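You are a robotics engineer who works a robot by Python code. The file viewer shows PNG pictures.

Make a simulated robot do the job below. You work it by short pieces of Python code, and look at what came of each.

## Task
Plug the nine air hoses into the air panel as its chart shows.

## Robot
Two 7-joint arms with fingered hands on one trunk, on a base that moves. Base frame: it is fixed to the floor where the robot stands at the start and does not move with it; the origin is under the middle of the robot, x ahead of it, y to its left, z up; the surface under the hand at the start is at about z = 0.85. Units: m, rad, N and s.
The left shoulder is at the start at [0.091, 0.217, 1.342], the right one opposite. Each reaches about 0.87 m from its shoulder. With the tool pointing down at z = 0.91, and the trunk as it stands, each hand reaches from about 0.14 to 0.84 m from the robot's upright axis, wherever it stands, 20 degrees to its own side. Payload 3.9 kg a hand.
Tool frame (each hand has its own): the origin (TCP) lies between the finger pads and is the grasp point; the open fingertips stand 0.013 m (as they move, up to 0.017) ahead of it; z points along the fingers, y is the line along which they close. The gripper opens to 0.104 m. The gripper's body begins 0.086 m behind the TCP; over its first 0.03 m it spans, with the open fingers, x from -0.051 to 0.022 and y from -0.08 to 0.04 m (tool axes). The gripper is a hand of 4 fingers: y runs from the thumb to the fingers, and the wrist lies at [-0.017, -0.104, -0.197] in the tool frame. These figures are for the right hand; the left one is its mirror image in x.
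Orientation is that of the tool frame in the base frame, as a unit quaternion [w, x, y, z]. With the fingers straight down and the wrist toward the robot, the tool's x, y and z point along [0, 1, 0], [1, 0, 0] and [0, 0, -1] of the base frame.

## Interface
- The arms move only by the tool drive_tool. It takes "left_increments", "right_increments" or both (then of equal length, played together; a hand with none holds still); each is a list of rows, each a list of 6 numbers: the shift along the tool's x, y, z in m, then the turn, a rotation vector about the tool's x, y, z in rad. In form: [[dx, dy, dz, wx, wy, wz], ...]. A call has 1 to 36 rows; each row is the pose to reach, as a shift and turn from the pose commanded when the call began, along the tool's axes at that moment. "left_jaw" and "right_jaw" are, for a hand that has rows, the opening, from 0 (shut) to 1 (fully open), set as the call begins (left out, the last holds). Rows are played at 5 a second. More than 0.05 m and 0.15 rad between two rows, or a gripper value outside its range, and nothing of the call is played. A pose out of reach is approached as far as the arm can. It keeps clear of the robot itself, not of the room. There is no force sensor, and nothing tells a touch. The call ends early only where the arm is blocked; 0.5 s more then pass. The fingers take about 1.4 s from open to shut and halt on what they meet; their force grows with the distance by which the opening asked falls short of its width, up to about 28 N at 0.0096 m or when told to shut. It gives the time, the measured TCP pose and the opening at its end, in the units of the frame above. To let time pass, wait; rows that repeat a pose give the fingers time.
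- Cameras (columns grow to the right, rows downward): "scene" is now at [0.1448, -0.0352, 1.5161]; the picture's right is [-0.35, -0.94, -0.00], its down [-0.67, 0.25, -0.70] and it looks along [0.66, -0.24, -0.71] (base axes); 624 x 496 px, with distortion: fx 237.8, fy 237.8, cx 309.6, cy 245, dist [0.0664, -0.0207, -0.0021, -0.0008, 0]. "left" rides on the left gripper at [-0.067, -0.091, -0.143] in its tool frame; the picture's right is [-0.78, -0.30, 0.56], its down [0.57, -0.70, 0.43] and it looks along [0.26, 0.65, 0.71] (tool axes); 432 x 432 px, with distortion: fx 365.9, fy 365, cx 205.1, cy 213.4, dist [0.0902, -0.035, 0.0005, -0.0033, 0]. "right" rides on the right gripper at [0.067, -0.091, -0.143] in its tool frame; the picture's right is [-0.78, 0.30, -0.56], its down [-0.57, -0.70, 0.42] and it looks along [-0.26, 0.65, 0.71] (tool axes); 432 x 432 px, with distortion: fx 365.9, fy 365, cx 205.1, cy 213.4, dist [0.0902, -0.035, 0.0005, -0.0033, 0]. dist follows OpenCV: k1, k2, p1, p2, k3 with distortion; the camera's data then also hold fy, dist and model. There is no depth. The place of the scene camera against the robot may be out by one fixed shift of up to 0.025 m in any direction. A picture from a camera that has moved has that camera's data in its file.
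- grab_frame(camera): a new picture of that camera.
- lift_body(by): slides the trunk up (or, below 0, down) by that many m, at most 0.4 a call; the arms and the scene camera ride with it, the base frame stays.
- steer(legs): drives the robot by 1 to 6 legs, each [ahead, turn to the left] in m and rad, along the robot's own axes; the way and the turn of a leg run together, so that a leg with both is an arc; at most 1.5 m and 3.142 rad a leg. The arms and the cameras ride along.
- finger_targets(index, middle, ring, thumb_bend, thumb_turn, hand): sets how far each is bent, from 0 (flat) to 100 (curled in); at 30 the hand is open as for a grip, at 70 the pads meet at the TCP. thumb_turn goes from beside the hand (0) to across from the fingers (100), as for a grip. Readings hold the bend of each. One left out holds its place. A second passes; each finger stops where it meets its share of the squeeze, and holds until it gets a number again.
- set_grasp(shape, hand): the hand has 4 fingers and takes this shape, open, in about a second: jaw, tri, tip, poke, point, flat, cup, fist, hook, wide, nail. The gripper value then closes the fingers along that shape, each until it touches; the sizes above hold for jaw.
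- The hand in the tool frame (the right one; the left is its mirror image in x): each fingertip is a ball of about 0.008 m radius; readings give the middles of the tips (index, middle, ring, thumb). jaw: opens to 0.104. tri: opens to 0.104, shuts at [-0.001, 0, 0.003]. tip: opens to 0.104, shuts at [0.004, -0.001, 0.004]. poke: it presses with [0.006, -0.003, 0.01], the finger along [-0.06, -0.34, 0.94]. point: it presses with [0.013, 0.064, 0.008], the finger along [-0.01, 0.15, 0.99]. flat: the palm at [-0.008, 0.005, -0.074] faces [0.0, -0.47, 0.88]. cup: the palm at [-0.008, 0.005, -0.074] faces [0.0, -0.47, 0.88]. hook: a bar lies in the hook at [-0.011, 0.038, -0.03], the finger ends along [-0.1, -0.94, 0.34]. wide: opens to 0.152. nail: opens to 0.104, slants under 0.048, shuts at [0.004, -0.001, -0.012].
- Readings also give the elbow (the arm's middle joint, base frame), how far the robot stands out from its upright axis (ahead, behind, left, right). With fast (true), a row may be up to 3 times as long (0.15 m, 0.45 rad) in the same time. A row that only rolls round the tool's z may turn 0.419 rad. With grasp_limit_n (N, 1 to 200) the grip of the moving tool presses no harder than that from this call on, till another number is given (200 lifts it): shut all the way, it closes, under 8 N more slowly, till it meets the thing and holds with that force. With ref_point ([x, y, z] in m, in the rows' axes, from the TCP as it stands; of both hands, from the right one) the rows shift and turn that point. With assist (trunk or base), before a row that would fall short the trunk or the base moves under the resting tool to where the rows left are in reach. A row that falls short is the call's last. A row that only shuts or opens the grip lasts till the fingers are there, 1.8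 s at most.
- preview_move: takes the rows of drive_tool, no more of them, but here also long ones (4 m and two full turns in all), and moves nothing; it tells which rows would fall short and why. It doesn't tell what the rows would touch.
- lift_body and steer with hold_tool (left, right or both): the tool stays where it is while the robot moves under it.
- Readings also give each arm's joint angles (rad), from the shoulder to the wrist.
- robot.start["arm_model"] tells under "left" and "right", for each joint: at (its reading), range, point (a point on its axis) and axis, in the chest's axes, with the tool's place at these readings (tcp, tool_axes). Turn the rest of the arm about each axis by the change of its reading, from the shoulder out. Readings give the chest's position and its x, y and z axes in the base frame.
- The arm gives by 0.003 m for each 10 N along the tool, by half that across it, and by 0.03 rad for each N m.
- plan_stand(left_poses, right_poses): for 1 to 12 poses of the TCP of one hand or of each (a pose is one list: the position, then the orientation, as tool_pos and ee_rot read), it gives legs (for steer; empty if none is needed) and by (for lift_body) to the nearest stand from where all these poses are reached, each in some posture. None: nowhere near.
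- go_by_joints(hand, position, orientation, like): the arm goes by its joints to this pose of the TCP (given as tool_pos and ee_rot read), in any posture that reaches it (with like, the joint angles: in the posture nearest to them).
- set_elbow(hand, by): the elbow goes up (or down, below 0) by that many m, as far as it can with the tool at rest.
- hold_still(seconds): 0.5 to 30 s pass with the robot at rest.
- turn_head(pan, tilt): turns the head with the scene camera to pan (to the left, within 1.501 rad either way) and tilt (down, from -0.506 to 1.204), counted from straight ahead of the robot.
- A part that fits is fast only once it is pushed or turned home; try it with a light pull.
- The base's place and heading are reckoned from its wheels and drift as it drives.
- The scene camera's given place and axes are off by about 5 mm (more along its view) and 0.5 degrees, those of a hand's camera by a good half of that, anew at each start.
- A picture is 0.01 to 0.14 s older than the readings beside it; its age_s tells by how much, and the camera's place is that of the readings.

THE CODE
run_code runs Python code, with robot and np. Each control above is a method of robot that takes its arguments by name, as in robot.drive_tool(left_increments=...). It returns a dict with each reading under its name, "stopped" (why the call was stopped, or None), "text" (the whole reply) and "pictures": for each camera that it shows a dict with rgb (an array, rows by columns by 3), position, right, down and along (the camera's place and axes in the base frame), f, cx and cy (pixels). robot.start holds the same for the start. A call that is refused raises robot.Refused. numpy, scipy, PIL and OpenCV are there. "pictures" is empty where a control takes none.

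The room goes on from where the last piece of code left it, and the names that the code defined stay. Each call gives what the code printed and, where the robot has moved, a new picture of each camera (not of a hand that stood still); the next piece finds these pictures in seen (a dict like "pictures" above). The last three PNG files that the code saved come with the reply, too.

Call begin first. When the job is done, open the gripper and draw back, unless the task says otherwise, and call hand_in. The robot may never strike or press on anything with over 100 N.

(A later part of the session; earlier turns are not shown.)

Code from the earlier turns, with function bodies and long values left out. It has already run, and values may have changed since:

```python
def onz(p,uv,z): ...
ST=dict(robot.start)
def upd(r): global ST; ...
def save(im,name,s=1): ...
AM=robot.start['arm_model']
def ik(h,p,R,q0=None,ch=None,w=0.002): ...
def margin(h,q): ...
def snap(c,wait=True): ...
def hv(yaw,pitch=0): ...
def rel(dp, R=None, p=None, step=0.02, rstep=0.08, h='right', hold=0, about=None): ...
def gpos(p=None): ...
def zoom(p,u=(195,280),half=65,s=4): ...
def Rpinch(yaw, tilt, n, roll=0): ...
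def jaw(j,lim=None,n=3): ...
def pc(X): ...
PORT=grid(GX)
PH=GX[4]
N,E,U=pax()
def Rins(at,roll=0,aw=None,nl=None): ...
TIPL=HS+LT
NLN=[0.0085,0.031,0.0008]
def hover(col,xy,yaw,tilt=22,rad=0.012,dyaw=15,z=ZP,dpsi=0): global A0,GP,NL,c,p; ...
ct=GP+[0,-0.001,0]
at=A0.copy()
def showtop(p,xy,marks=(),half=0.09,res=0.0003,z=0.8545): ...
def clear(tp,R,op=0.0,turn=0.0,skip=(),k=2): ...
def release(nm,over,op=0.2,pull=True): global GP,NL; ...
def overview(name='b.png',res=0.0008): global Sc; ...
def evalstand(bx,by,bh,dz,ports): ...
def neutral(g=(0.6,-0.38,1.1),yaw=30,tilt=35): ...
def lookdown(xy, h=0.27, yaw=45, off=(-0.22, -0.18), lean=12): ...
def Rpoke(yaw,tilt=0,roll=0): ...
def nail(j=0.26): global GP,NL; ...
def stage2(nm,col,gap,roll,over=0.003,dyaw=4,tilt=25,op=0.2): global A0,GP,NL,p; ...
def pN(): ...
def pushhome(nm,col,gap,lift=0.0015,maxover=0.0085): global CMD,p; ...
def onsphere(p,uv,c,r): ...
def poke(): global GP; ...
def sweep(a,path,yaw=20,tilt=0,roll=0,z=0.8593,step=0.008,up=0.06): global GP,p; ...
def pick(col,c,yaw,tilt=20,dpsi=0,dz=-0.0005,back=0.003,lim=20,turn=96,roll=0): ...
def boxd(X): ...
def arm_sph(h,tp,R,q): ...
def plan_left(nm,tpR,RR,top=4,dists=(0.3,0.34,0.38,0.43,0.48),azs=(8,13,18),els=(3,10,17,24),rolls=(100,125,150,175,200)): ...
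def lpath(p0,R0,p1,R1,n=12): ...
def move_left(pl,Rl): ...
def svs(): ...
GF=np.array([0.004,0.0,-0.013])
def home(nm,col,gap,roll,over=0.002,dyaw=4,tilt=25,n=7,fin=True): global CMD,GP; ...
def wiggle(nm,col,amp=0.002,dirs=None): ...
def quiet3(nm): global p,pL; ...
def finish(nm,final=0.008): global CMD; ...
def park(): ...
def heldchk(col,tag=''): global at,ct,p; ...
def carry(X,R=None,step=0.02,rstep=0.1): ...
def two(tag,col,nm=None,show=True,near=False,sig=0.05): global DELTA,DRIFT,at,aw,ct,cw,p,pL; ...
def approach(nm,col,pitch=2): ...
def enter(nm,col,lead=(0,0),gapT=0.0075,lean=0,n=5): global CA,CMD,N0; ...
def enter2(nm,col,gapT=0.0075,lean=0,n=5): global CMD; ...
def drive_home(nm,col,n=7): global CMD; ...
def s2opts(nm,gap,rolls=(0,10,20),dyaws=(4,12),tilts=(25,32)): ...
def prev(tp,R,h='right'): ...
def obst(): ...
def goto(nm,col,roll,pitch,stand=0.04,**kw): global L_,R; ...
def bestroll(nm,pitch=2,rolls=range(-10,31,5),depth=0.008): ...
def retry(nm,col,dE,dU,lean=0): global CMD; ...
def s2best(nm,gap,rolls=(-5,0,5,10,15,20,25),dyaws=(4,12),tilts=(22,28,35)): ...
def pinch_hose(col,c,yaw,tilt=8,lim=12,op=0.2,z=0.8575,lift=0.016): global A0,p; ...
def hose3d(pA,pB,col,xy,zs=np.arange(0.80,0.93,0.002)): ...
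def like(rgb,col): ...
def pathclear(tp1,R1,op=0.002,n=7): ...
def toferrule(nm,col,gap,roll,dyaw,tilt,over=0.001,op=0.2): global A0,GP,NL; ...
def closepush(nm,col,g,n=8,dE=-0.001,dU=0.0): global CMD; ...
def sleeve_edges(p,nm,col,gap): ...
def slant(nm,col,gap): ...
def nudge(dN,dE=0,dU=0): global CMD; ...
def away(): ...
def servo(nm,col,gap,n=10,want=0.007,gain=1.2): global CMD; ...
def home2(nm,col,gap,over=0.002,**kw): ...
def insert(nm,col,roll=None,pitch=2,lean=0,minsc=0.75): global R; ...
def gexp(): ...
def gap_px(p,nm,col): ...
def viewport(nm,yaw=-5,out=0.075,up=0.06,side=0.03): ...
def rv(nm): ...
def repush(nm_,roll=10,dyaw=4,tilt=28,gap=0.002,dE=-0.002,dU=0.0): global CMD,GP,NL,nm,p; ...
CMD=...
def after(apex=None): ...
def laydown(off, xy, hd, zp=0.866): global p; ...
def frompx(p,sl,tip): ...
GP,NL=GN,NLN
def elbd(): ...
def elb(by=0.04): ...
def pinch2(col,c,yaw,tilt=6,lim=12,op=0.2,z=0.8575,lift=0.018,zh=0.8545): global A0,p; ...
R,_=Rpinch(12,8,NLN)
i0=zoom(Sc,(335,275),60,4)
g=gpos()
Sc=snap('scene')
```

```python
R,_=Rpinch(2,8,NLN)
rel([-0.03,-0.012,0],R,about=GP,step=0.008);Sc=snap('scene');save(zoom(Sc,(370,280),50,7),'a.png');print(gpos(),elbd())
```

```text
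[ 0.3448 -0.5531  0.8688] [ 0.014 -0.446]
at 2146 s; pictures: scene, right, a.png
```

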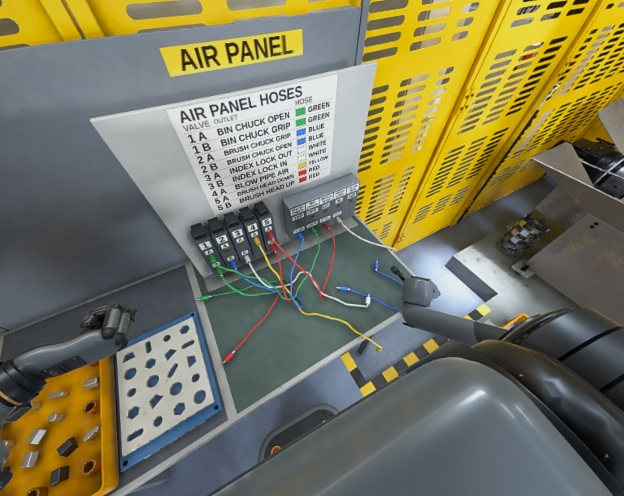

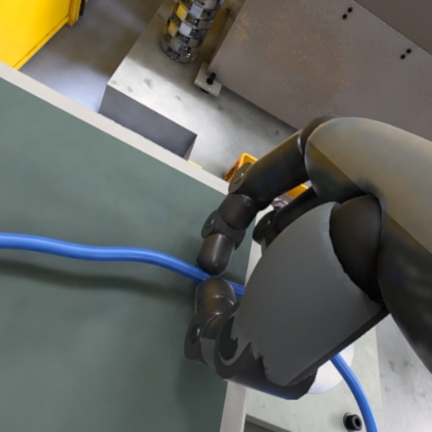

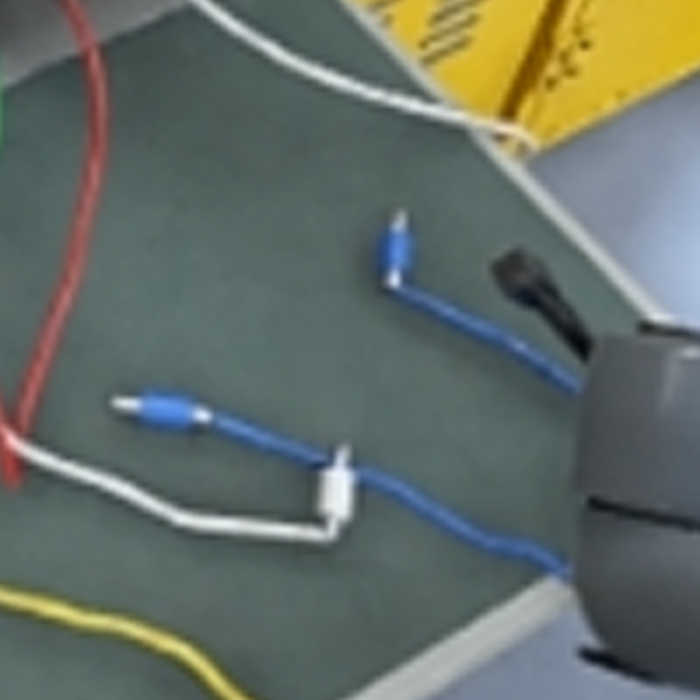

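```python
rel([0.022,0.015,-0.006],step=0.008);jaw(0.26,200);rel([0,0,0.07],step=0.015)
Sc=snap('scene');save(zoom(Sc,(370,280),50,7),'b.png')
xy=(0.50,-0.47);p=lookdown(xy,0.28,30,off=(-0.22,-0.12));save(showtop(p,xy,half=0.17,res=0.0004),'a.png');print(elbd())
```

```text
[ 0.026 -0.501]
at 2154 s; pictures: scene, right, b.png, a.png
```

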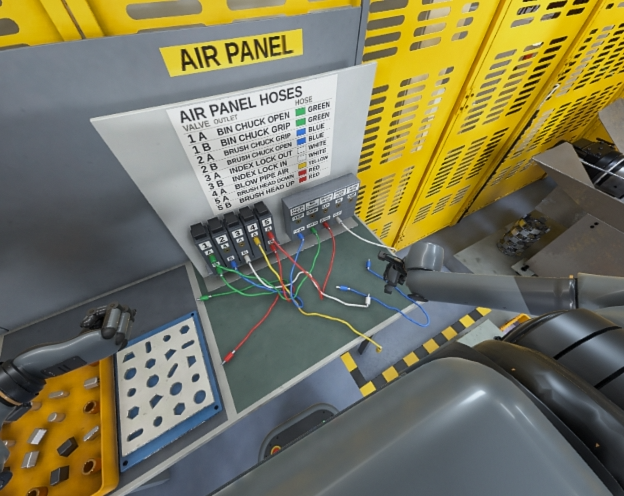

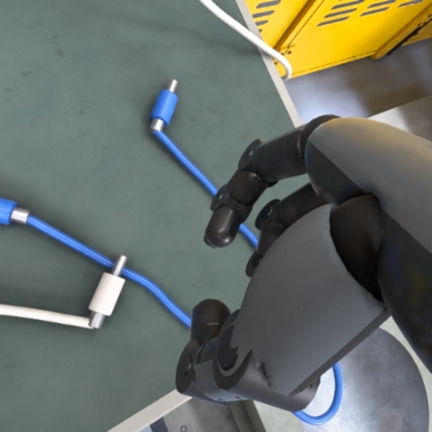

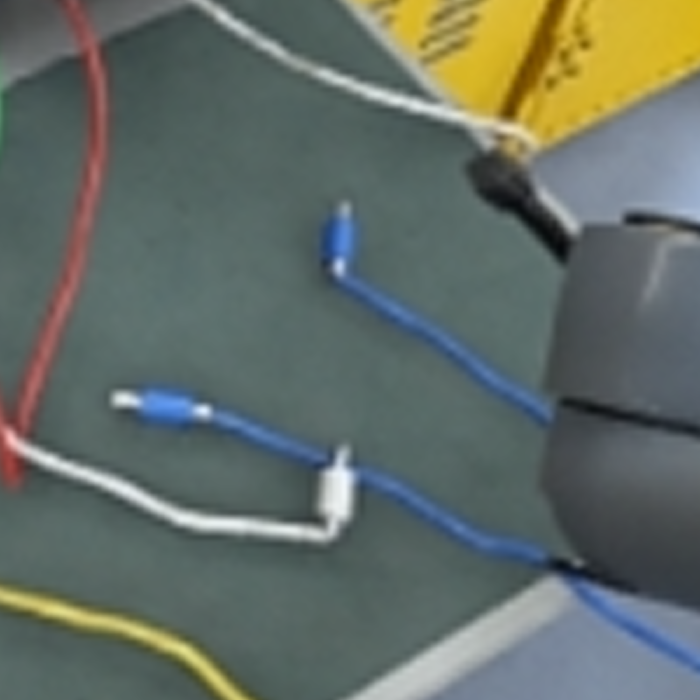

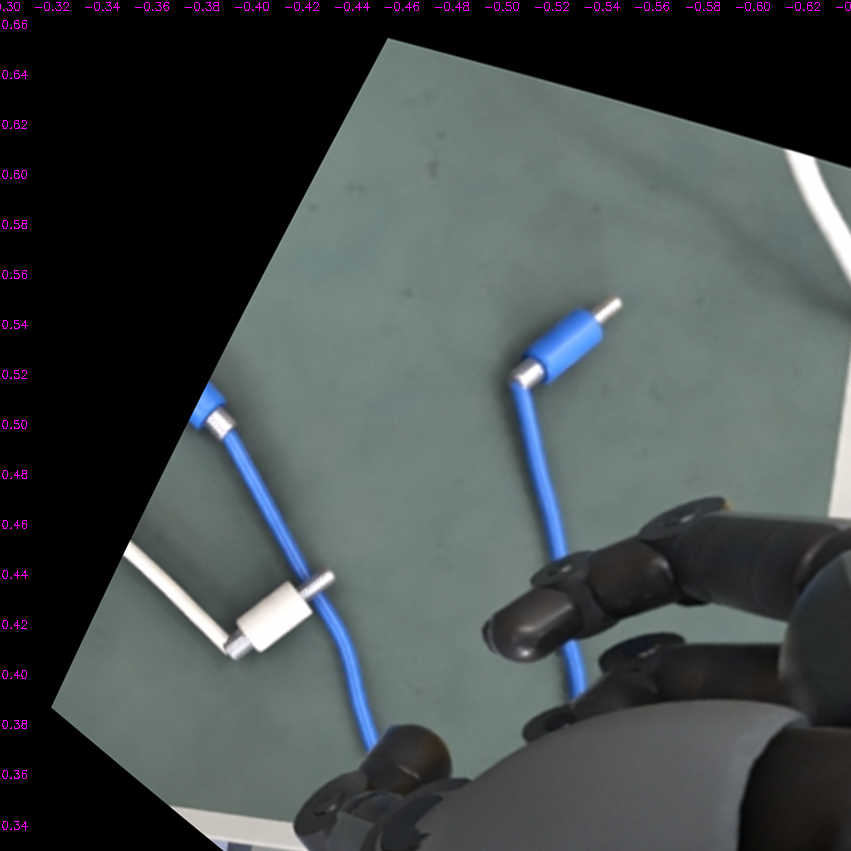

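```python
col='blue';c,yaw,sc_=hover(col,(0.513,-0.378),38,20,0.012,15);save(zoom(p,(195,255),120,2),'a.png');print(elbd())
```

```text
hover [ 0.5129 -0.3746  0.859 ] 42.0 0.76 [-0.258, 0.803, -0.597, 1.662, -0.258, -0.782, 2.107]
[ 0.022 -0.421]
at 2158 s; pictures: scene, right, a.png
```

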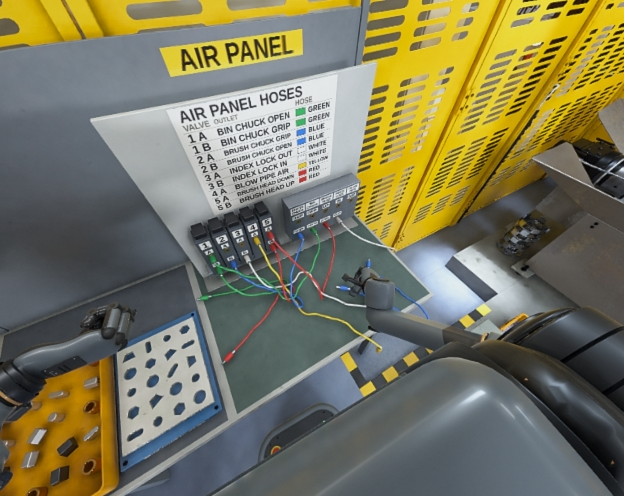

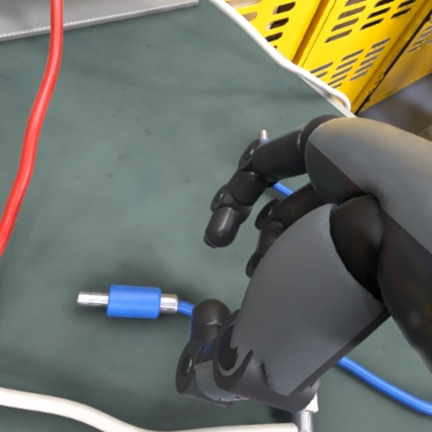

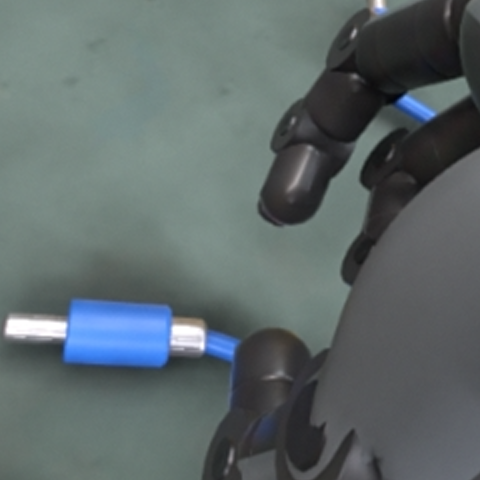

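```python
pick(col,c,yaw,22,0,back=0.004,lim=26,turn=97.5,roll=3)
```

```text
clear [(181.1, 'ixPIP', 'c3b'), (184.6, 'ixPIP', 'c2b')] 0.78
down 0.85 [-0.0029 -0.0005  0.0014] [-0.141, 0.726, -0.675, 1.464, -0.225, -0.651, 2.079]
held 0.81 [ 13.5  -2.3 -10. ] [14.1  4.7] ahead 5.0 up -0.7 gap 25.8 0.0113
[ 0.0075  0.0096 -0.0106  0.0101 -0.0159 -0.0134]
at 2166 s; pictures: scene, right, a.png
```

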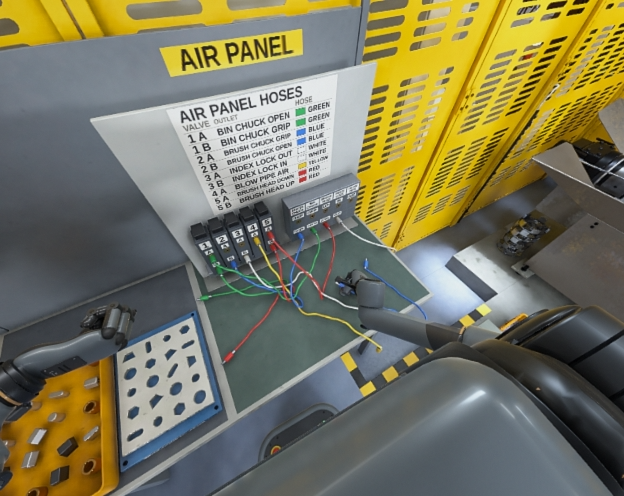

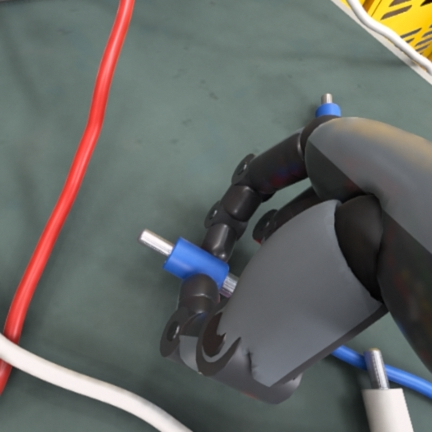

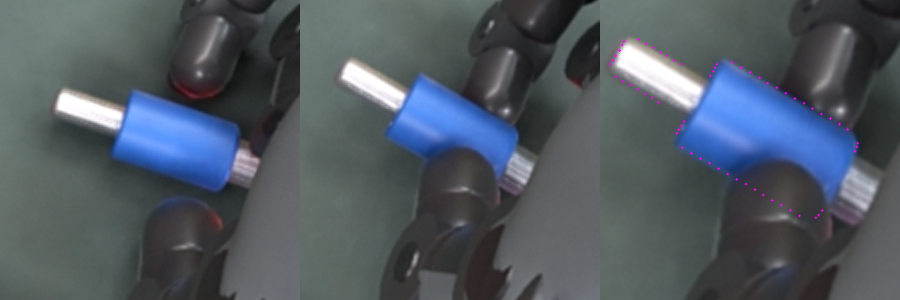

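```python
nm='2A';vs=[];ims=[]
carry([0.50,-0.38,0.99],Rins(at,5,hv(42,2)),step=0.015);o=[heldchk(col)];s_=[zoom(snap('scene'),(360,285),75,3)]
carry([0.56,-0.25,1.05],Rins(at,5,hv(35,2)),step=0.015);o.append(heldchk(col));s_.append(zoom(snap('scene'),(360,285),75,3));print(elbd(),ST['right_joint angles'])
save(np.hstack(o),'a.png');save(np.hstack(s_),'b.png')
```

```text
held  2168.5 0.85 [14.8  5.1] ahead 5.5 up -1.1 gap 25.6 [ 0.495 -0.383  0.992]
held  2172.3 0.85 [14.4  5. ] ahead 5.4 up -1.2 gap 25.6 [ 0.555 -0.251  1.051]
[ 0.092 -0.443] [0.016, 0.927, -0.794, 2.147, -0.026, -1.236, 1.862]
at 2173 s; pictures: scene, right, a.png, b.png
```

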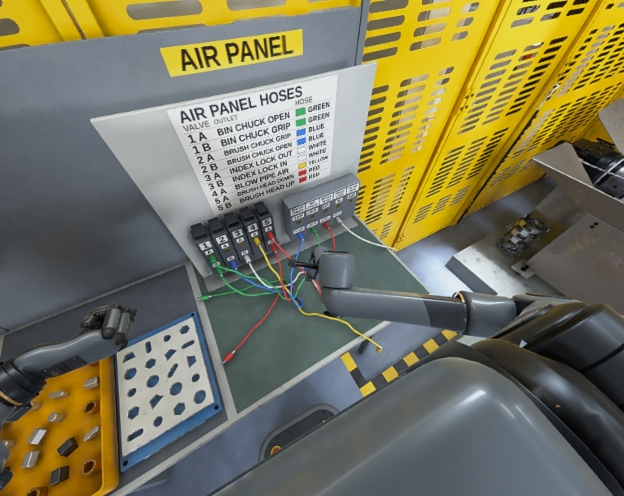

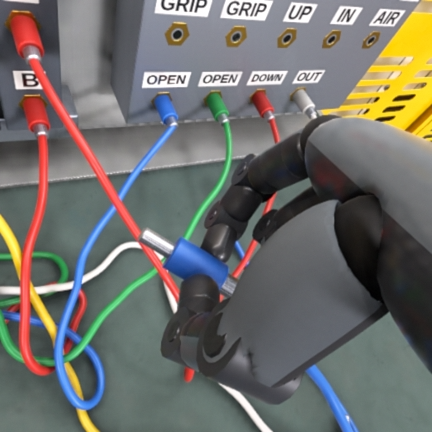

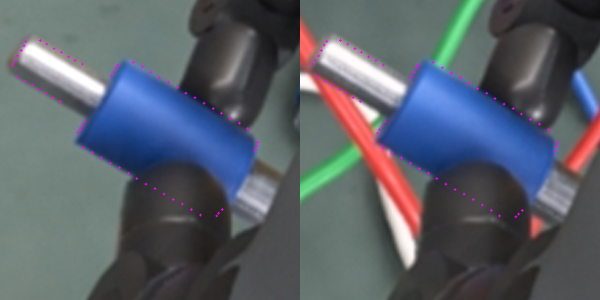

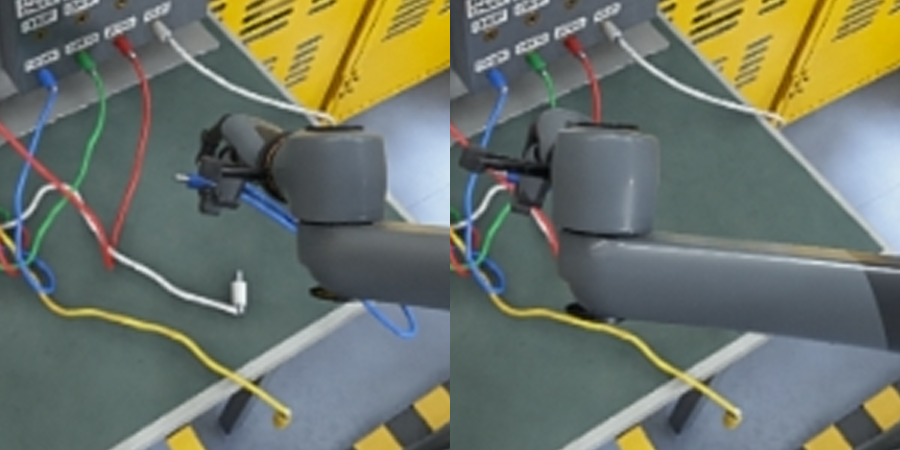

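```python
carry([0.62,-0.10,1.06],Rins(at,5,hv(20,2)),step=0.015);s_=[zoom(snap('scene'),(320,275),75,3)]
carry(PORT[nm]-N*0.10+U*0.01,Rins(at,10,hv(np.degrees(PH),2)),step=0.012);o=[heldchk(col)];print(elbd(),ST['right_joint angles']);s_.append(zoom(snap('scene'),(320,275),75,3))
save(np.hstack(o),'a.png');save(np.hstack(s_),'b.png');print(bestroll(nm,2))
```

```text
held  2179.6 0.65 [12.7  6.3] ahead 5.5 up -1.9 gap 25.6 [ 0.692 -0.078  1.031]
[ 0.233 -0.191] [0.527, 0.003, -0.876, 1.26, -0.134, -1.752, 2.449]
[((-2.6, 'thIP', '1A'), -10), ((-1.9, 'thIP', '1A'), -5), ((-0.5, 'thIP', '1A'), 0), ((1.5, 'thIP', '1A'), 5), ((4.0, 'thIP', '1A'), 10), ((6.8, 'thIP', '1A'), 15), ((9.7, 'thIP', '1A'), 20), ((12.8, 'thIP', '1A'), 25), ((14.3, 'ixDIP', 'valves'), 30)]
25
at 2181 s; pictures: scene, right, a.png, b.png
```

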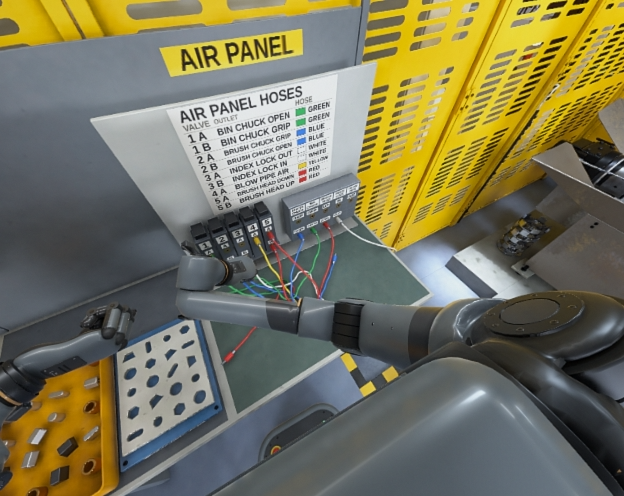

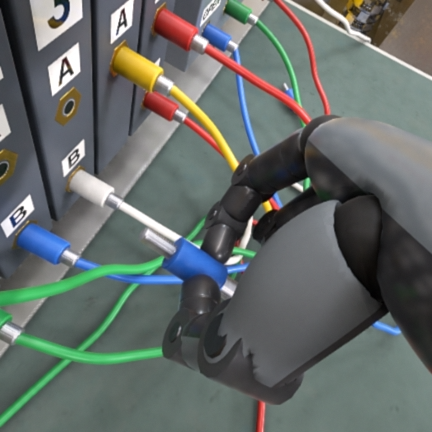

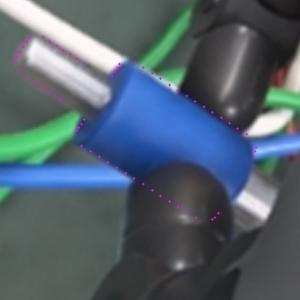

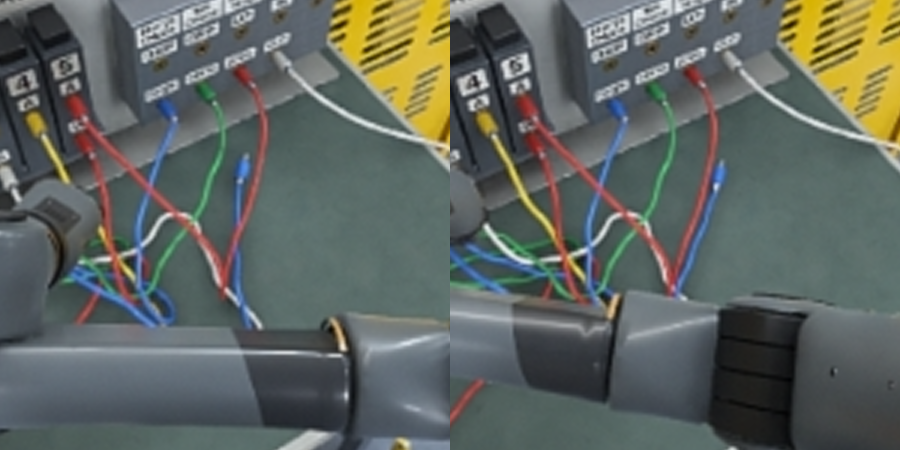

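```python
upd(robot.set_elbow(hand='right',by=0.03));print(elbd(),ST['right_joint angles'])
upd(robot.lift_body(by=-0.11,hold_tool='right'));print(ST['chest position'],elbd(),ST['right_joint angles'])
roll=20
sc_=goto(nm,col,roll,2,stand=0.035);print(sc_)
if sc_: save(ims[-1],'a.png')
```

```text
[ 0.276 -0.227] [0.7, 0.18, -1.127, 1.339, 0.211, -1.768, 2.665]
[0.1365, 0.0413, 1.3428] [ 0.312 -0.248] [0.841, 0.284, -1.08, 1.604, 0.387, -2.007, 2.683]
clear at 8mm [(9.7, 'thIP', '1A'), (14.5, 'ixDIP', 'valves'), (15.8, 'ixPIP', 'valves')] margin 0.15
(0.3, 13, 17, 100) [0.041 0.114 0.049] 1.13 [ 0.77  0.95 -0.95  1.25 -0.51  0.87  0.37]
(0.3, 13, 17, 125) [0.051 0.112 0.038] 1.08 [ 0.67  1.01 -0.89  1.43 -0.55  0.79 -0.03]
left direct [0.041 0.114 0.054]
standoff 2188.5 1 0 tip [-35.1   0.2   6.5] dir [ 1.5 16.6] sc 1.44 [-0.8  0.1] ahead 4.3 up -4.6 gap 25.9 drift [-0.5  5.8]
[0.855, 0.307, -0.997, 1.524, 0.478, -1.822, 2.602]
1.4364750385284424
at 2189 s; pictures: scene, right, left, a.png
```

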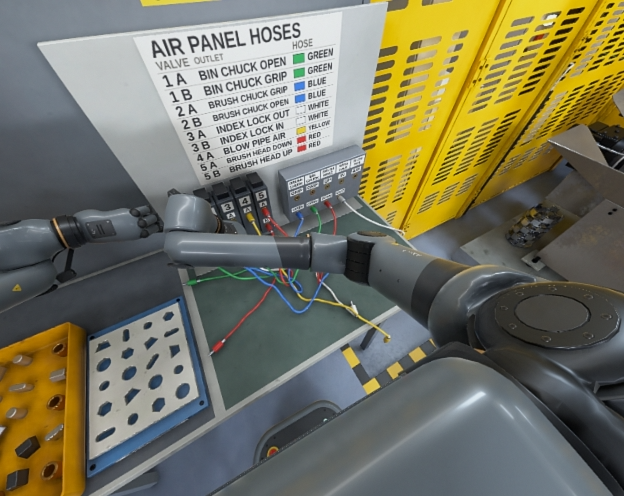

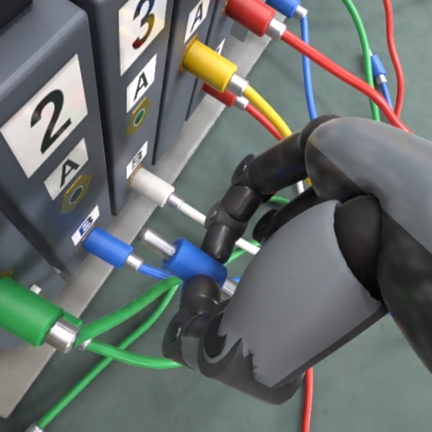

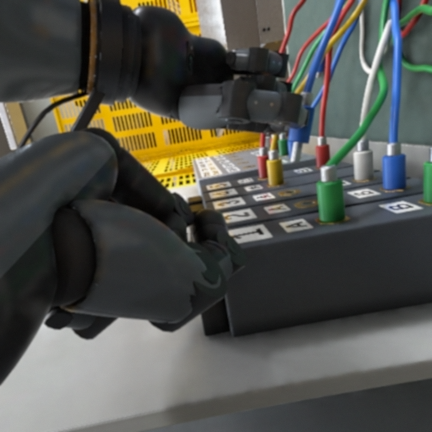

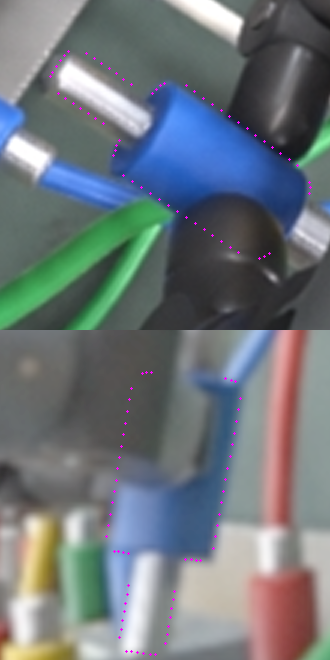

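```python
for rl in(12,16,20,25):
    R=Rins(at,rl,hv(np.degrees(PH),2));tp=PORT[nm]+N*0.008-R@(ct+TIPL*at);q,e=ik('right',tp,R,q0=np.array(ST['right_joint angles']))
    print(rl,clear(tp,R,0,0.008,k=4),round(margin('right',q),2),q.round(2))
two('again',col,nm,sig=0,show=True)
```

```text
12 [(4.3, 'cam', 'plate'), (5.4, 'thIP', '1A'), (8.5, 'ixMCP', 'valves'), (9.3, 'thB', 'valves')] 0.4 [ 1.54  0.22 -1.71  1.    1.5  -1.56  2.6 ]
16 [(4.4, 'cam', 'plate'), (8.0, 'thIP', '1A'), (8.4, 'ixMCP', 'valves'), (9.6, 'thB', 'valves')] 0.4 [ 1.53  0.28 -1.68  1.06  1.5  -1.52  2.61]
20 [(4.6, 'cam', 'plate'), (8.3, 'ixMCP', 'valves'), (9.9, 'thB', 'valves'), (10.6, 'thIP', '1A')] 0.4 [ 1.5   0.33 -1.64  1.12  1.49 -1.48  2.6 ]
25 [(4.7, 'cam', 'plate'), (8.1, 'ixMCP', 'valves'), (10.2, 'thB', 'valves'), (10.4, 'palm', 'valves')] 0.41 [ 1.47  0.39 -1.58  1.18  1.48 -1.44  2.59]
again 2189.1 1 0 tip [-35.1  -1.    7.5] dir [ 4.2 17.6] sc 1.4 [-0.9 -2.6] ahead 4.5 up -4.5 gap 25.9 drift [-1.4  0.7]
at 2189 s; pictures: scene
```

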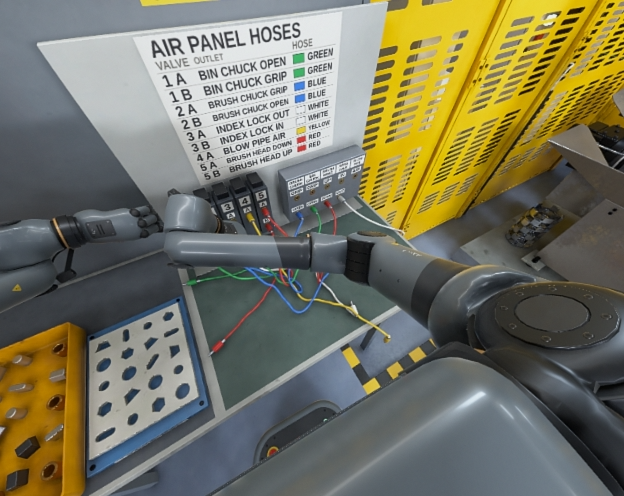

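```python
g=insert(nm,col,roll);print(g,ST['right_joint angles']);save(np.vstack(vs[-4:]),'a.png')
```

```text
pitch 4 [(5.6, 'cam', 'plate'), (9.8, 'thIP', '1A')]
near 2191.1 None -1.3 tip [-13.5   0.6  -0.4] dir [0.4 6.7] sc 1.23 [-3.2 -3.8] ahead 4.1 up -4.2 gap 25.7 drift [-0.5  1.2]
mouth 2193.8 None -1.8 tip [-3.5 -1.4  0.3] dir [0.3 6.8] sc 1.15 [-3.7 -3.8] ahead 5.5 up -4.4 gap 25.7 drift [-0.2  0.3]
clear in [(7.5, 'cam', 'plate'), (8.7, 'thIP', '1A')]
  in: gap 25.8 depth 4.5 over -1.5 lat [ 0.1 -3.9] [(9.5, 'thIP', '1A')]
  in: gap 28.4 depth 6.1 over 0.8 lat [ 0.6 -0.6] [(8.0, 'cam', 'plate')]
  in: gap 32.4 depth 10.3 over 0.7 lat [1.1 0.4] [(3.9, 'cam', 'plate')]
32.4 [1.145, 0.195, -1.037, 1.049, 0.852, -1.796, 2.498]
at 2199 s; pictures: scene, right, a.png
```

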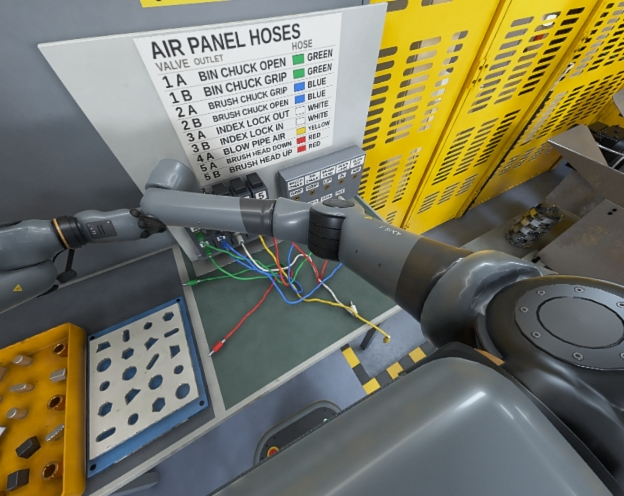

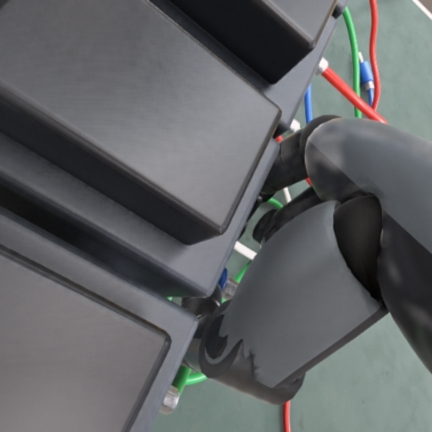

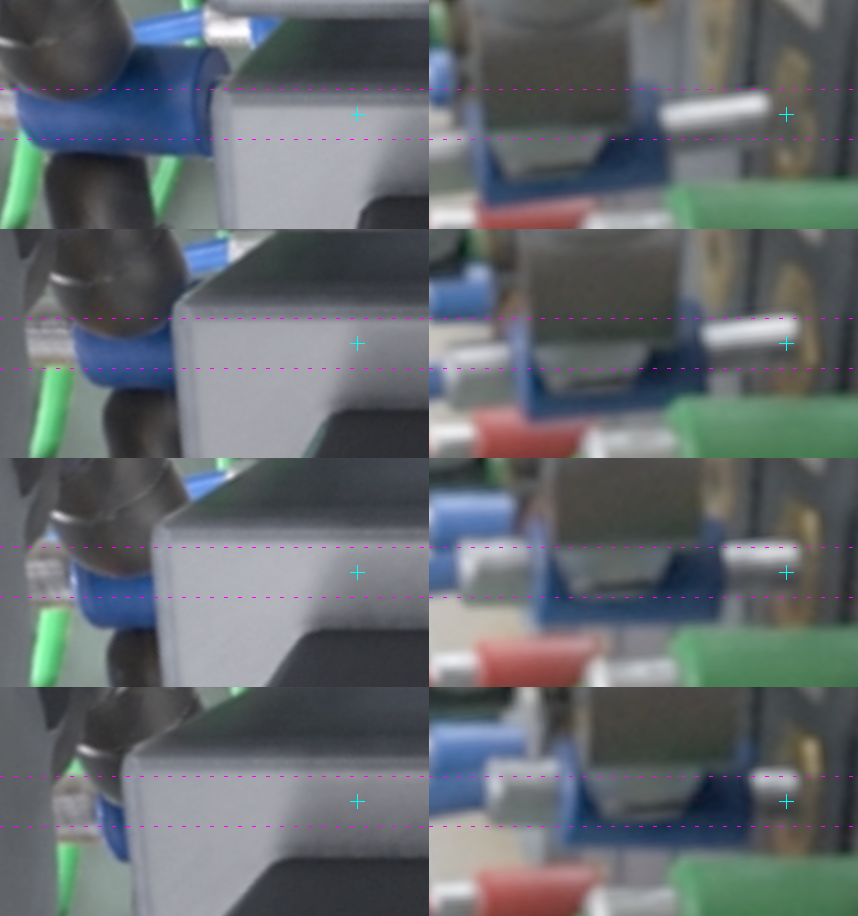

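```python
ok=home2(nm,col,0.006,over=max(CMD-pN(),0),rolls=(10,15,20,25),tilts=(22,28,35));print(ok,ST['right_joint angles']);save(np.vstack(vs[-4:]),'a.png')
```

```text
s2 20 4 28 (10.7, 'thIP', '1A') m 0.20 left 0.063
path (3.8, 'cam', 'plate')
open: gap 6.6 [-2.   6.3] pinch [-39.9  -1.    1.4] [(12.6, 'thIP', '1A'), (19.1, 'thumb', '1A')]
  gap 5.4 over 0.0 lean [-5.5  6.2] pinch [-37.1  -0.8  -1.9]
  gap 5.8 over 4.3 lean [-4.9  3.3] pinch [-37.4  -1.8  -0.5]
  gap 5.6 over 4.3 lean [-1.8 -0.4] pinch [-37.6  -3.5   1.6]
  gap 4.2 over 6.4 lean [-0.7  0.9] pinch [-36.1  -6.2   2. ]
  gap 3.8 over 7.6 lean [-0.7  0.9] pinch [-35.7  -6.6   2.1]
   wiggle
  gap 4.4 over 8.6 lean [-0.8 -0.7] pinch [-36.2  -6.7   3.1]
   wiggle
  gap 4.4 over 8.0 lean [-0.7 -0.7] pinch [-36.2  -7.    3.1]
   wiggle
  gap 4.2 over 7.5 lean [-0.9  2.1] pinch [-35.7  -7.    0.7]
  gap 4.2 over 4.3 lean [-0.9  2.1] pinch [-36.   -7.2   1.1]
  gap 4.4 over 4.7 lean [-0.7  0.9] pinch [-36.7  -8.2   2.2]
  gap 3.6 over 6.8 lean [ 0.2 -1. ] pinch [-35.5  -8.8   2.9]
False [0.946, 0.192, -0.967, 1.293, 0.541, -1.768, 3.011]
at 2219 s; pictures: scene, right, a.png
```

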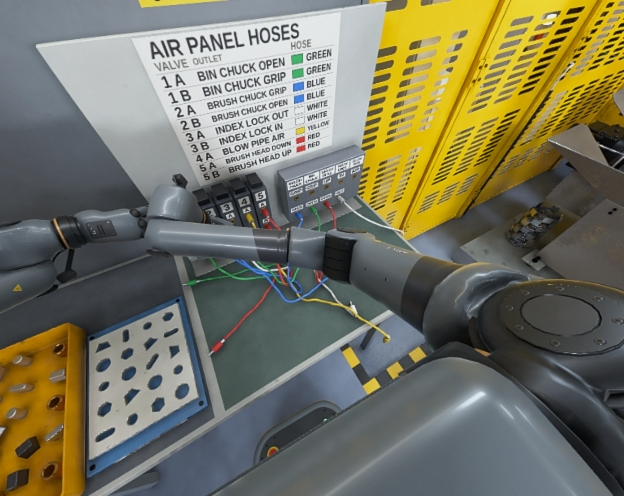

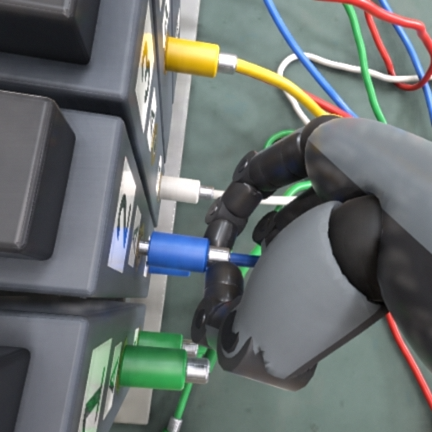

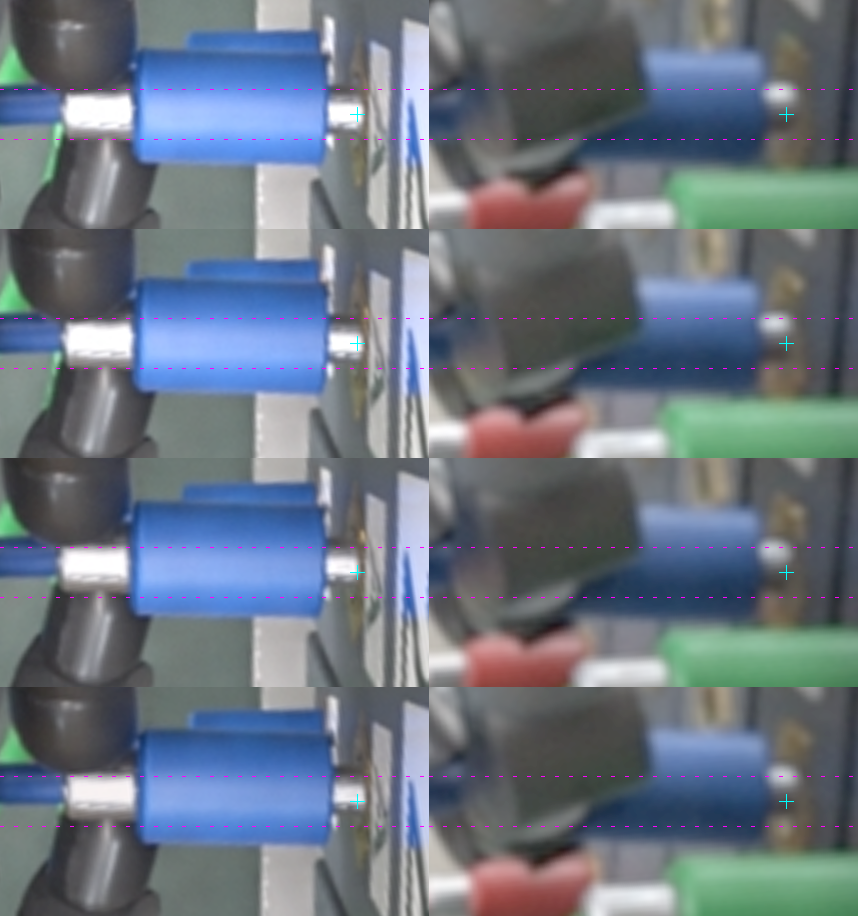

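```python
print(AM['right']['range'],elbd(),CMD-pN(),p['tips'][[0,3]])
nudge(0.003);print(ST['right_joint angles']);save(np.vstack(vs[-2:]),'a.png')
```

```text
[[-1.15192, 2.96706], [-0.40143, 2.56563], [-2.56563, 2.56563], [0.03491, 2.51327], [-2.86234, 2.86234], [-2.00713, 2.00713], [-3.00197, 3.00197]] [ 0.326 -0.214] 0.006843818998978297 [[ 0.0081  0.013  -0.0109]
 [ 0.0009 -0.0052 -0.0162]]
gap 3.8 over 9.8 lean [-0.7  0.9] pinch [-35.5  -8.6   3.1] [ 0.013  -0.0052]
[0.949, 0.188, -0.965, 1.285, 0.543, -1.765, 3.009]
at 2220 s; pictures: scene, a.png
```

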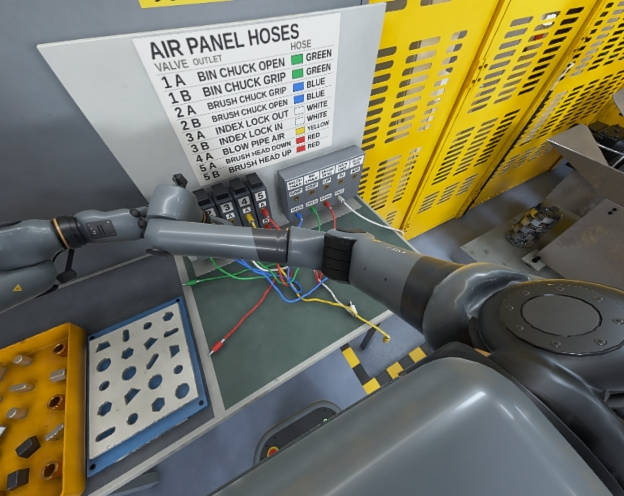

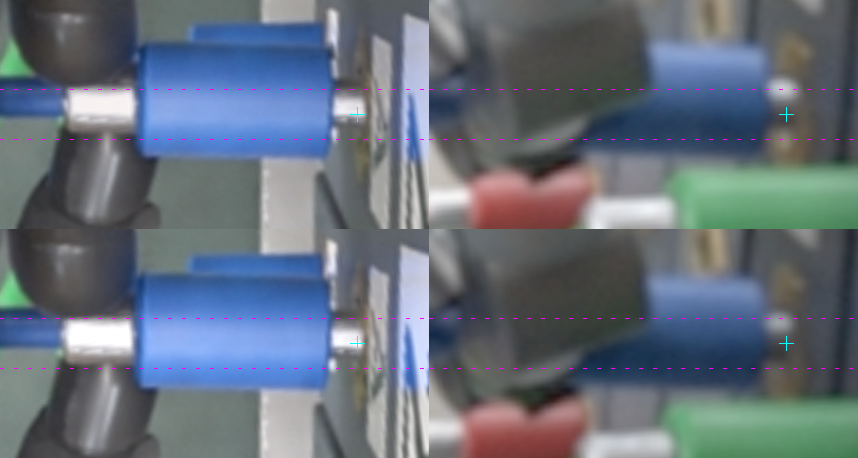

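```python
rel(-N*(CMD-pN()-0.001)+E*0.004-U*0.002,None,p,step=0.003);jaw(0.2,200);rel(-N*0.008);quiet3(nm);print(ST['right_joint angles'],gap_px(p,nm,col))
q0=np.array(ST['right_joint angles'])
for roll_ in(10,20,28):
  for dyaw in(4,12,20):
    for tilt in(16,22,28):
        R,_=Rpinch(np.degrees(PH)+dyaw,tilt,[0.0085,0.025,0.0008],roll_);tp=PORT[nm]-N*0.028-R@GF;q,e=ik('right',tp,R,q0=q0)
        print(roll_,dyaw,tilt,clear(tp,R,0,0,k=1),round(margin('right',q),2),q.round(2))
```

```text
[0.915, 0.215, -0.962, 1.37, 0.515, -1.792, 3.018] 3.8
10 4 16 [(2.2, 'thIP', '1A')] 0.01 [ 1.36  0.22 -1.45  1.06  1.17 -1.68  2.99]
10 4 22 [(2.9, 'thIP', '1A')] 0.15 [ 0.9  -0.11 -0.65  0.97  0.05 -1.86  2.67]
10 4 28 [(3.5, 'thIP', '1A')] 0.19 [ 0.81 -0.14 -0.61  1.04 -0.11 -1.81  2.69]
10 12 16 [(2.1, 'thIP', '1A')] 0.13 [ 1.29  0.26 -1.39  1.15  1.04 -1.69  2.88]
10 12 22 [(3.0, 'thIP', '1A')] 0.17 [ 0.86 -0.06 -0.69  1.07  0.06 -1.84  2.55]
10 12 28 [(3.9, 'thIP', '1A')] 0.23 [ 0.76 -0.09 -0.65  1.14 -0.1  -1.78  2.57]
10 20 16 [(4.1, 'thIP', '1A')] 0.24 [ 1.26  0.31 -1.36  1.22  0.96 -1.67  2.76]
10 20 22 [(5.2, 'thIP', '1A')] 0.21 [ 0.83  0.01 -0.74  1.16  0.1  -1.8   2.45]
10 20 28 [(6.3, 'thIP', '1A')] 0.27 [ 0.73 -0.03 -0.68  1.23 -0.06 -1.74  2.45]
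20 4 16 [(8.5, 'thIP', '1A')] 0.09 [ 1.17  0.26 -1.15  1.15  0.96 -1.72  2.91]
20 4 22 [(9.3, 'thIP', '1A')] 0.17 [ 0.85 -0.05 -0.61  1.11  0.17 -1.83  2.67]
20 4 28 [(10.0, 'thIP', '1A')] 0.22 [ 0.76 -0.09 -0.56  1.17  0.   -1.78  2.68]
20 12 16 [(8.3, 'thIP', '1A')] 0.16 [ 1.25  0.35 -1.31  1.23  1.11 -1.61  2.85]
20 12 22 [(9.2, 'thIP', '1A')] 0.2 [ 0.84  0.04 -0.69  1.19  0.27 -1.81  2.58]
20 12 28 [(10.1, 'thIP', '1A')] 0.25 [ 0.74 -0.03 -0.61  1.24  0.06 -1.76  2.58]
20 20 16 [(9.3, 'thIP', '1A')] 0.27 [ 1.27  0.39 -1.35  1.27  1.12 -1.55  2.74]
20 20 22 [(10.4, 'thIP', '1A')] 0.26 [ 0.88  0.16 -0.82  1.27  0.44 -1.75  2.55]
20 20 28 [(11.5, 'thIP', '1A')] 0.29 [ 0.74  0.05 -0.66  1.3   0.15 -1.72  2.48]
28 4 16 [(12.9, 'thIP', 'valves')] 0.14 [ 1.08  0.3  -1.02  1.22  0.94 -1.68  2.87]
28 4 22 [(13.7, 'thIP', 'valves')] 0.21 [ 0.82  0.01 -0.59  1.2   0.3  -1.8   2.68]
28 4 28 [(14.6, 'thIP', 'valves')] 0.25 [ 0.73 -0.05 -0.53  1.25  0.11 -1.75  2.69]
28 12 16 [(13.5, 'thIP', '1A')] 0.19 [ 1.23  0.41 -1.26  1.27  1.18 -1.53  2.81]
28 12 22 [(14.4, 'thIP', '1A')] 0.25 [ 0.85  0.14 -0.72  1.27  0.49 -1.75  2.64]
28 12 28 [(15.2, 'thIP', '1A')] 0.28 [ 0.73  0.03 -0.59  1.31  0.21 -1.73  2.59]
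28 20 16 [(14.0, 'thIP', '1A')] 0.31 [ 1.28  0.45 -1.35  1.29  1.25 -1.46  2.69]
28 20 22 [(15.1, 'thIP', '1A')] 0.36 [ 0.95  0.32 -0.93  1.34  0.75 -1.64  2.63]
28 20 28 [(16.1, 'index', 'valves')] 0.32 [ 0.75  0.12 -0.66  1.36  0.35 -1.69  2.52]
at 2224 s; pictures: scene, right
```

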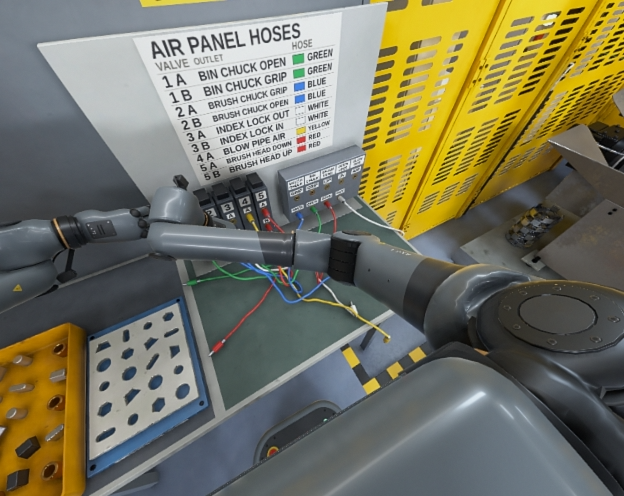

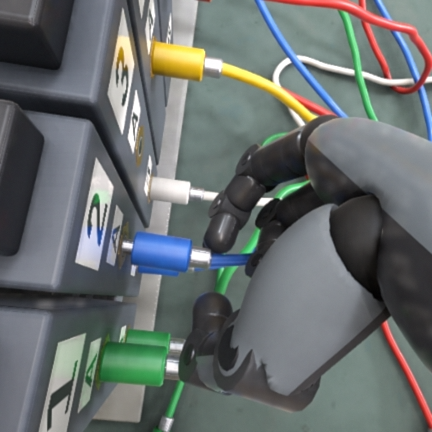

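```python
R,A0=Rpinch(np.degrees(PH)+10,25,NL,22);rel([0,0,0],R,about=GP,rstep=0.05);print(ST['right_joint angles'],elbd())
upd(robot.set_elbow(hand='right',by=-0.025));print(ST['right_joint angles'],elbd(),ST['right_elbow'])
quiet3(nm);print(np.round((pc(gpos(p))-pc(PORT[nm]))*1e3,1),gap_px(p,nm,col))
```

```text
[0.911, 0.246, -0.937, 1.395, 0.576, -1.77, 2.88] [ 0.327 -0.23 ]
[0.833, 0.143, -0.806, 1.358, 0.403, -1.812, 2.775] [ 0.305 -0.214] [0.3926, -0.2275, 1.1624]
[-43.8  -8.4   7.9] 3.8
at 2226 s; pictures: scene, right
```

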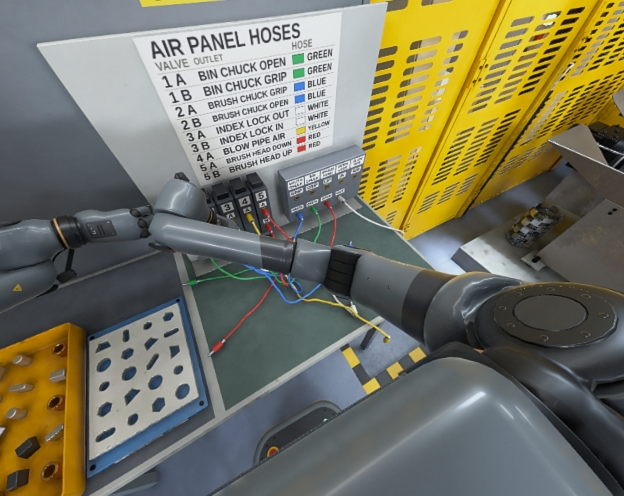

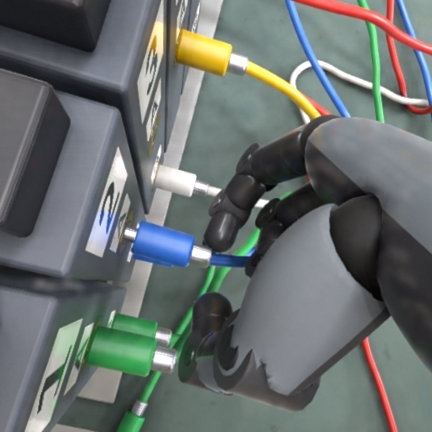

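```python
rel(PORT[nm]-N*0.042-E*0.0015-U*0.0005-gpos(p),None,p,step=0.004);quiet3(nm);print(np.round((pc(gpos(p))-pc(PORT[nm]))*1e3,1),ST['right_joint angles'])
g2=closepush(nm,col,0.0038,n=8,dE=-0.002,dU=-0.0005);print(g2,ST['right_joint angles']);save(np.vstack(vs[-4:]),'a.png')
```

```text
[-42.3  -2.6  -1.5] [0.819, 0.154, -0.81, 1.349, 0.396, -1.789, 2.766]
  gap 3.8 over 0.0 lean [-4.2  3.1] pinch [-36.8  -1.2  -1.1]
  gap 4.6 over 4.9 lean [-3.7  0. ] pinch [-37.7  -2.7   1. ]
  gap 3.8 over 3.4 lean [-2.9 -0.6] pinch [-37.1  -3.5   1.5]
  gap 4.2 over 4.1 lean [-0.  -0.9] pinch [-37.2  -5.8   1.1]
  gap 3.4 over 6.4 lean [-1.4  1.1] pinch [-35.6  -6.    0.9]
  gap 2.2 over 6.6 lean [-1.  -0.8] pinch [-34.2  -6.8   1.5]
  gap 0.0 over 7.1 lean [-0.5 -0.8] pinch [-33.3  -7.1   2.1]
-3.8 [0.869, 0.115, -0.798, 1.255, 0.414, -1.775, 2.763]
at 2240 s; pictures: scene, right, a.png
```

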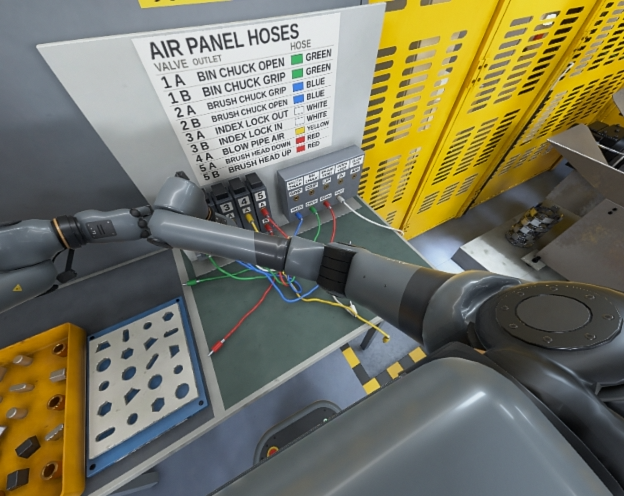

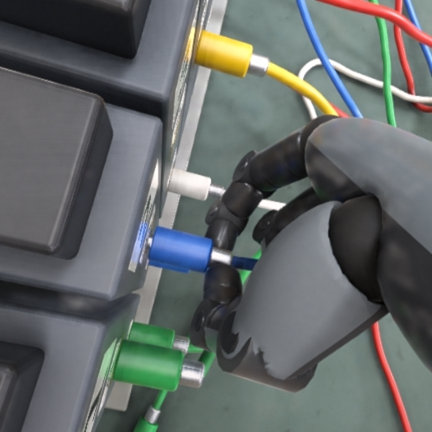

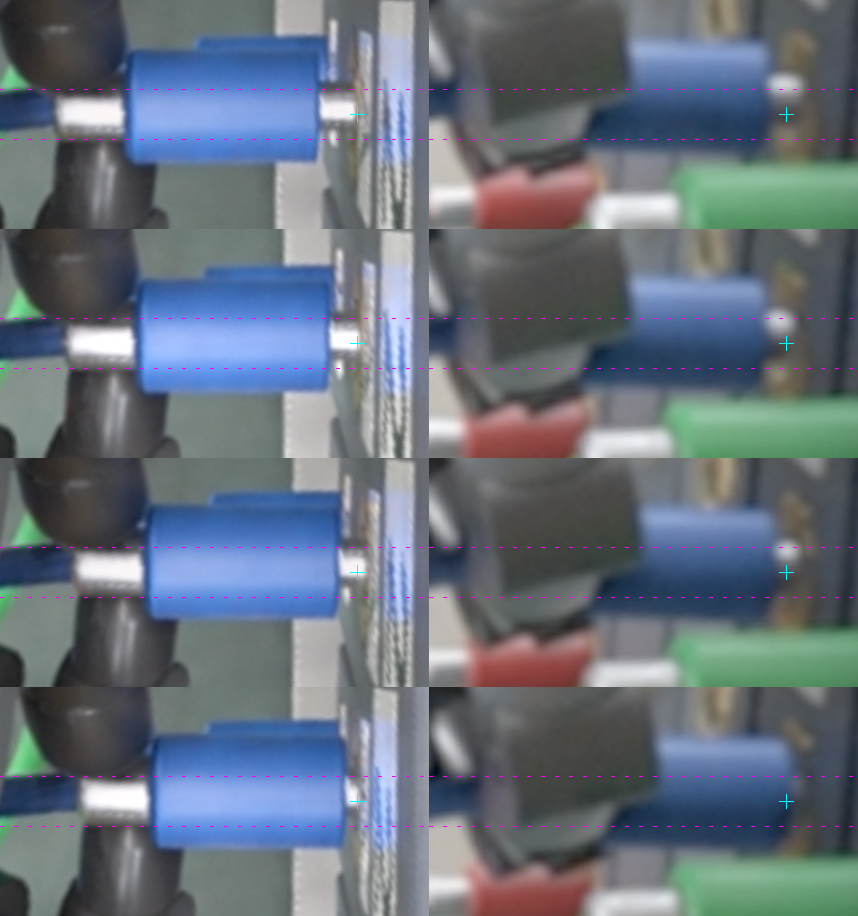

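```python
nudge(0.002,0,-0.001);nudge(0.002,-0.001,0);save(np.vstack(vs[-3:]),'a.png');print(ST['right_joint angles'])
```

```text
gap -3.8 over 6.4 lean [-0.7 -0.9] pinch [-30.5  -6.7   1.1] [ 0.0129 -0.0057]
gap -3.8 over 8.2 lean [-1.2  1. ] pinch [-30.4  -7.1   0.9] [ 0.0129 -0.0057]
[0.878, 0.11, -0.798, 1.236, 0.415, -1.766, 2.761]
at 2242 s; pictures: scene, a.png
```

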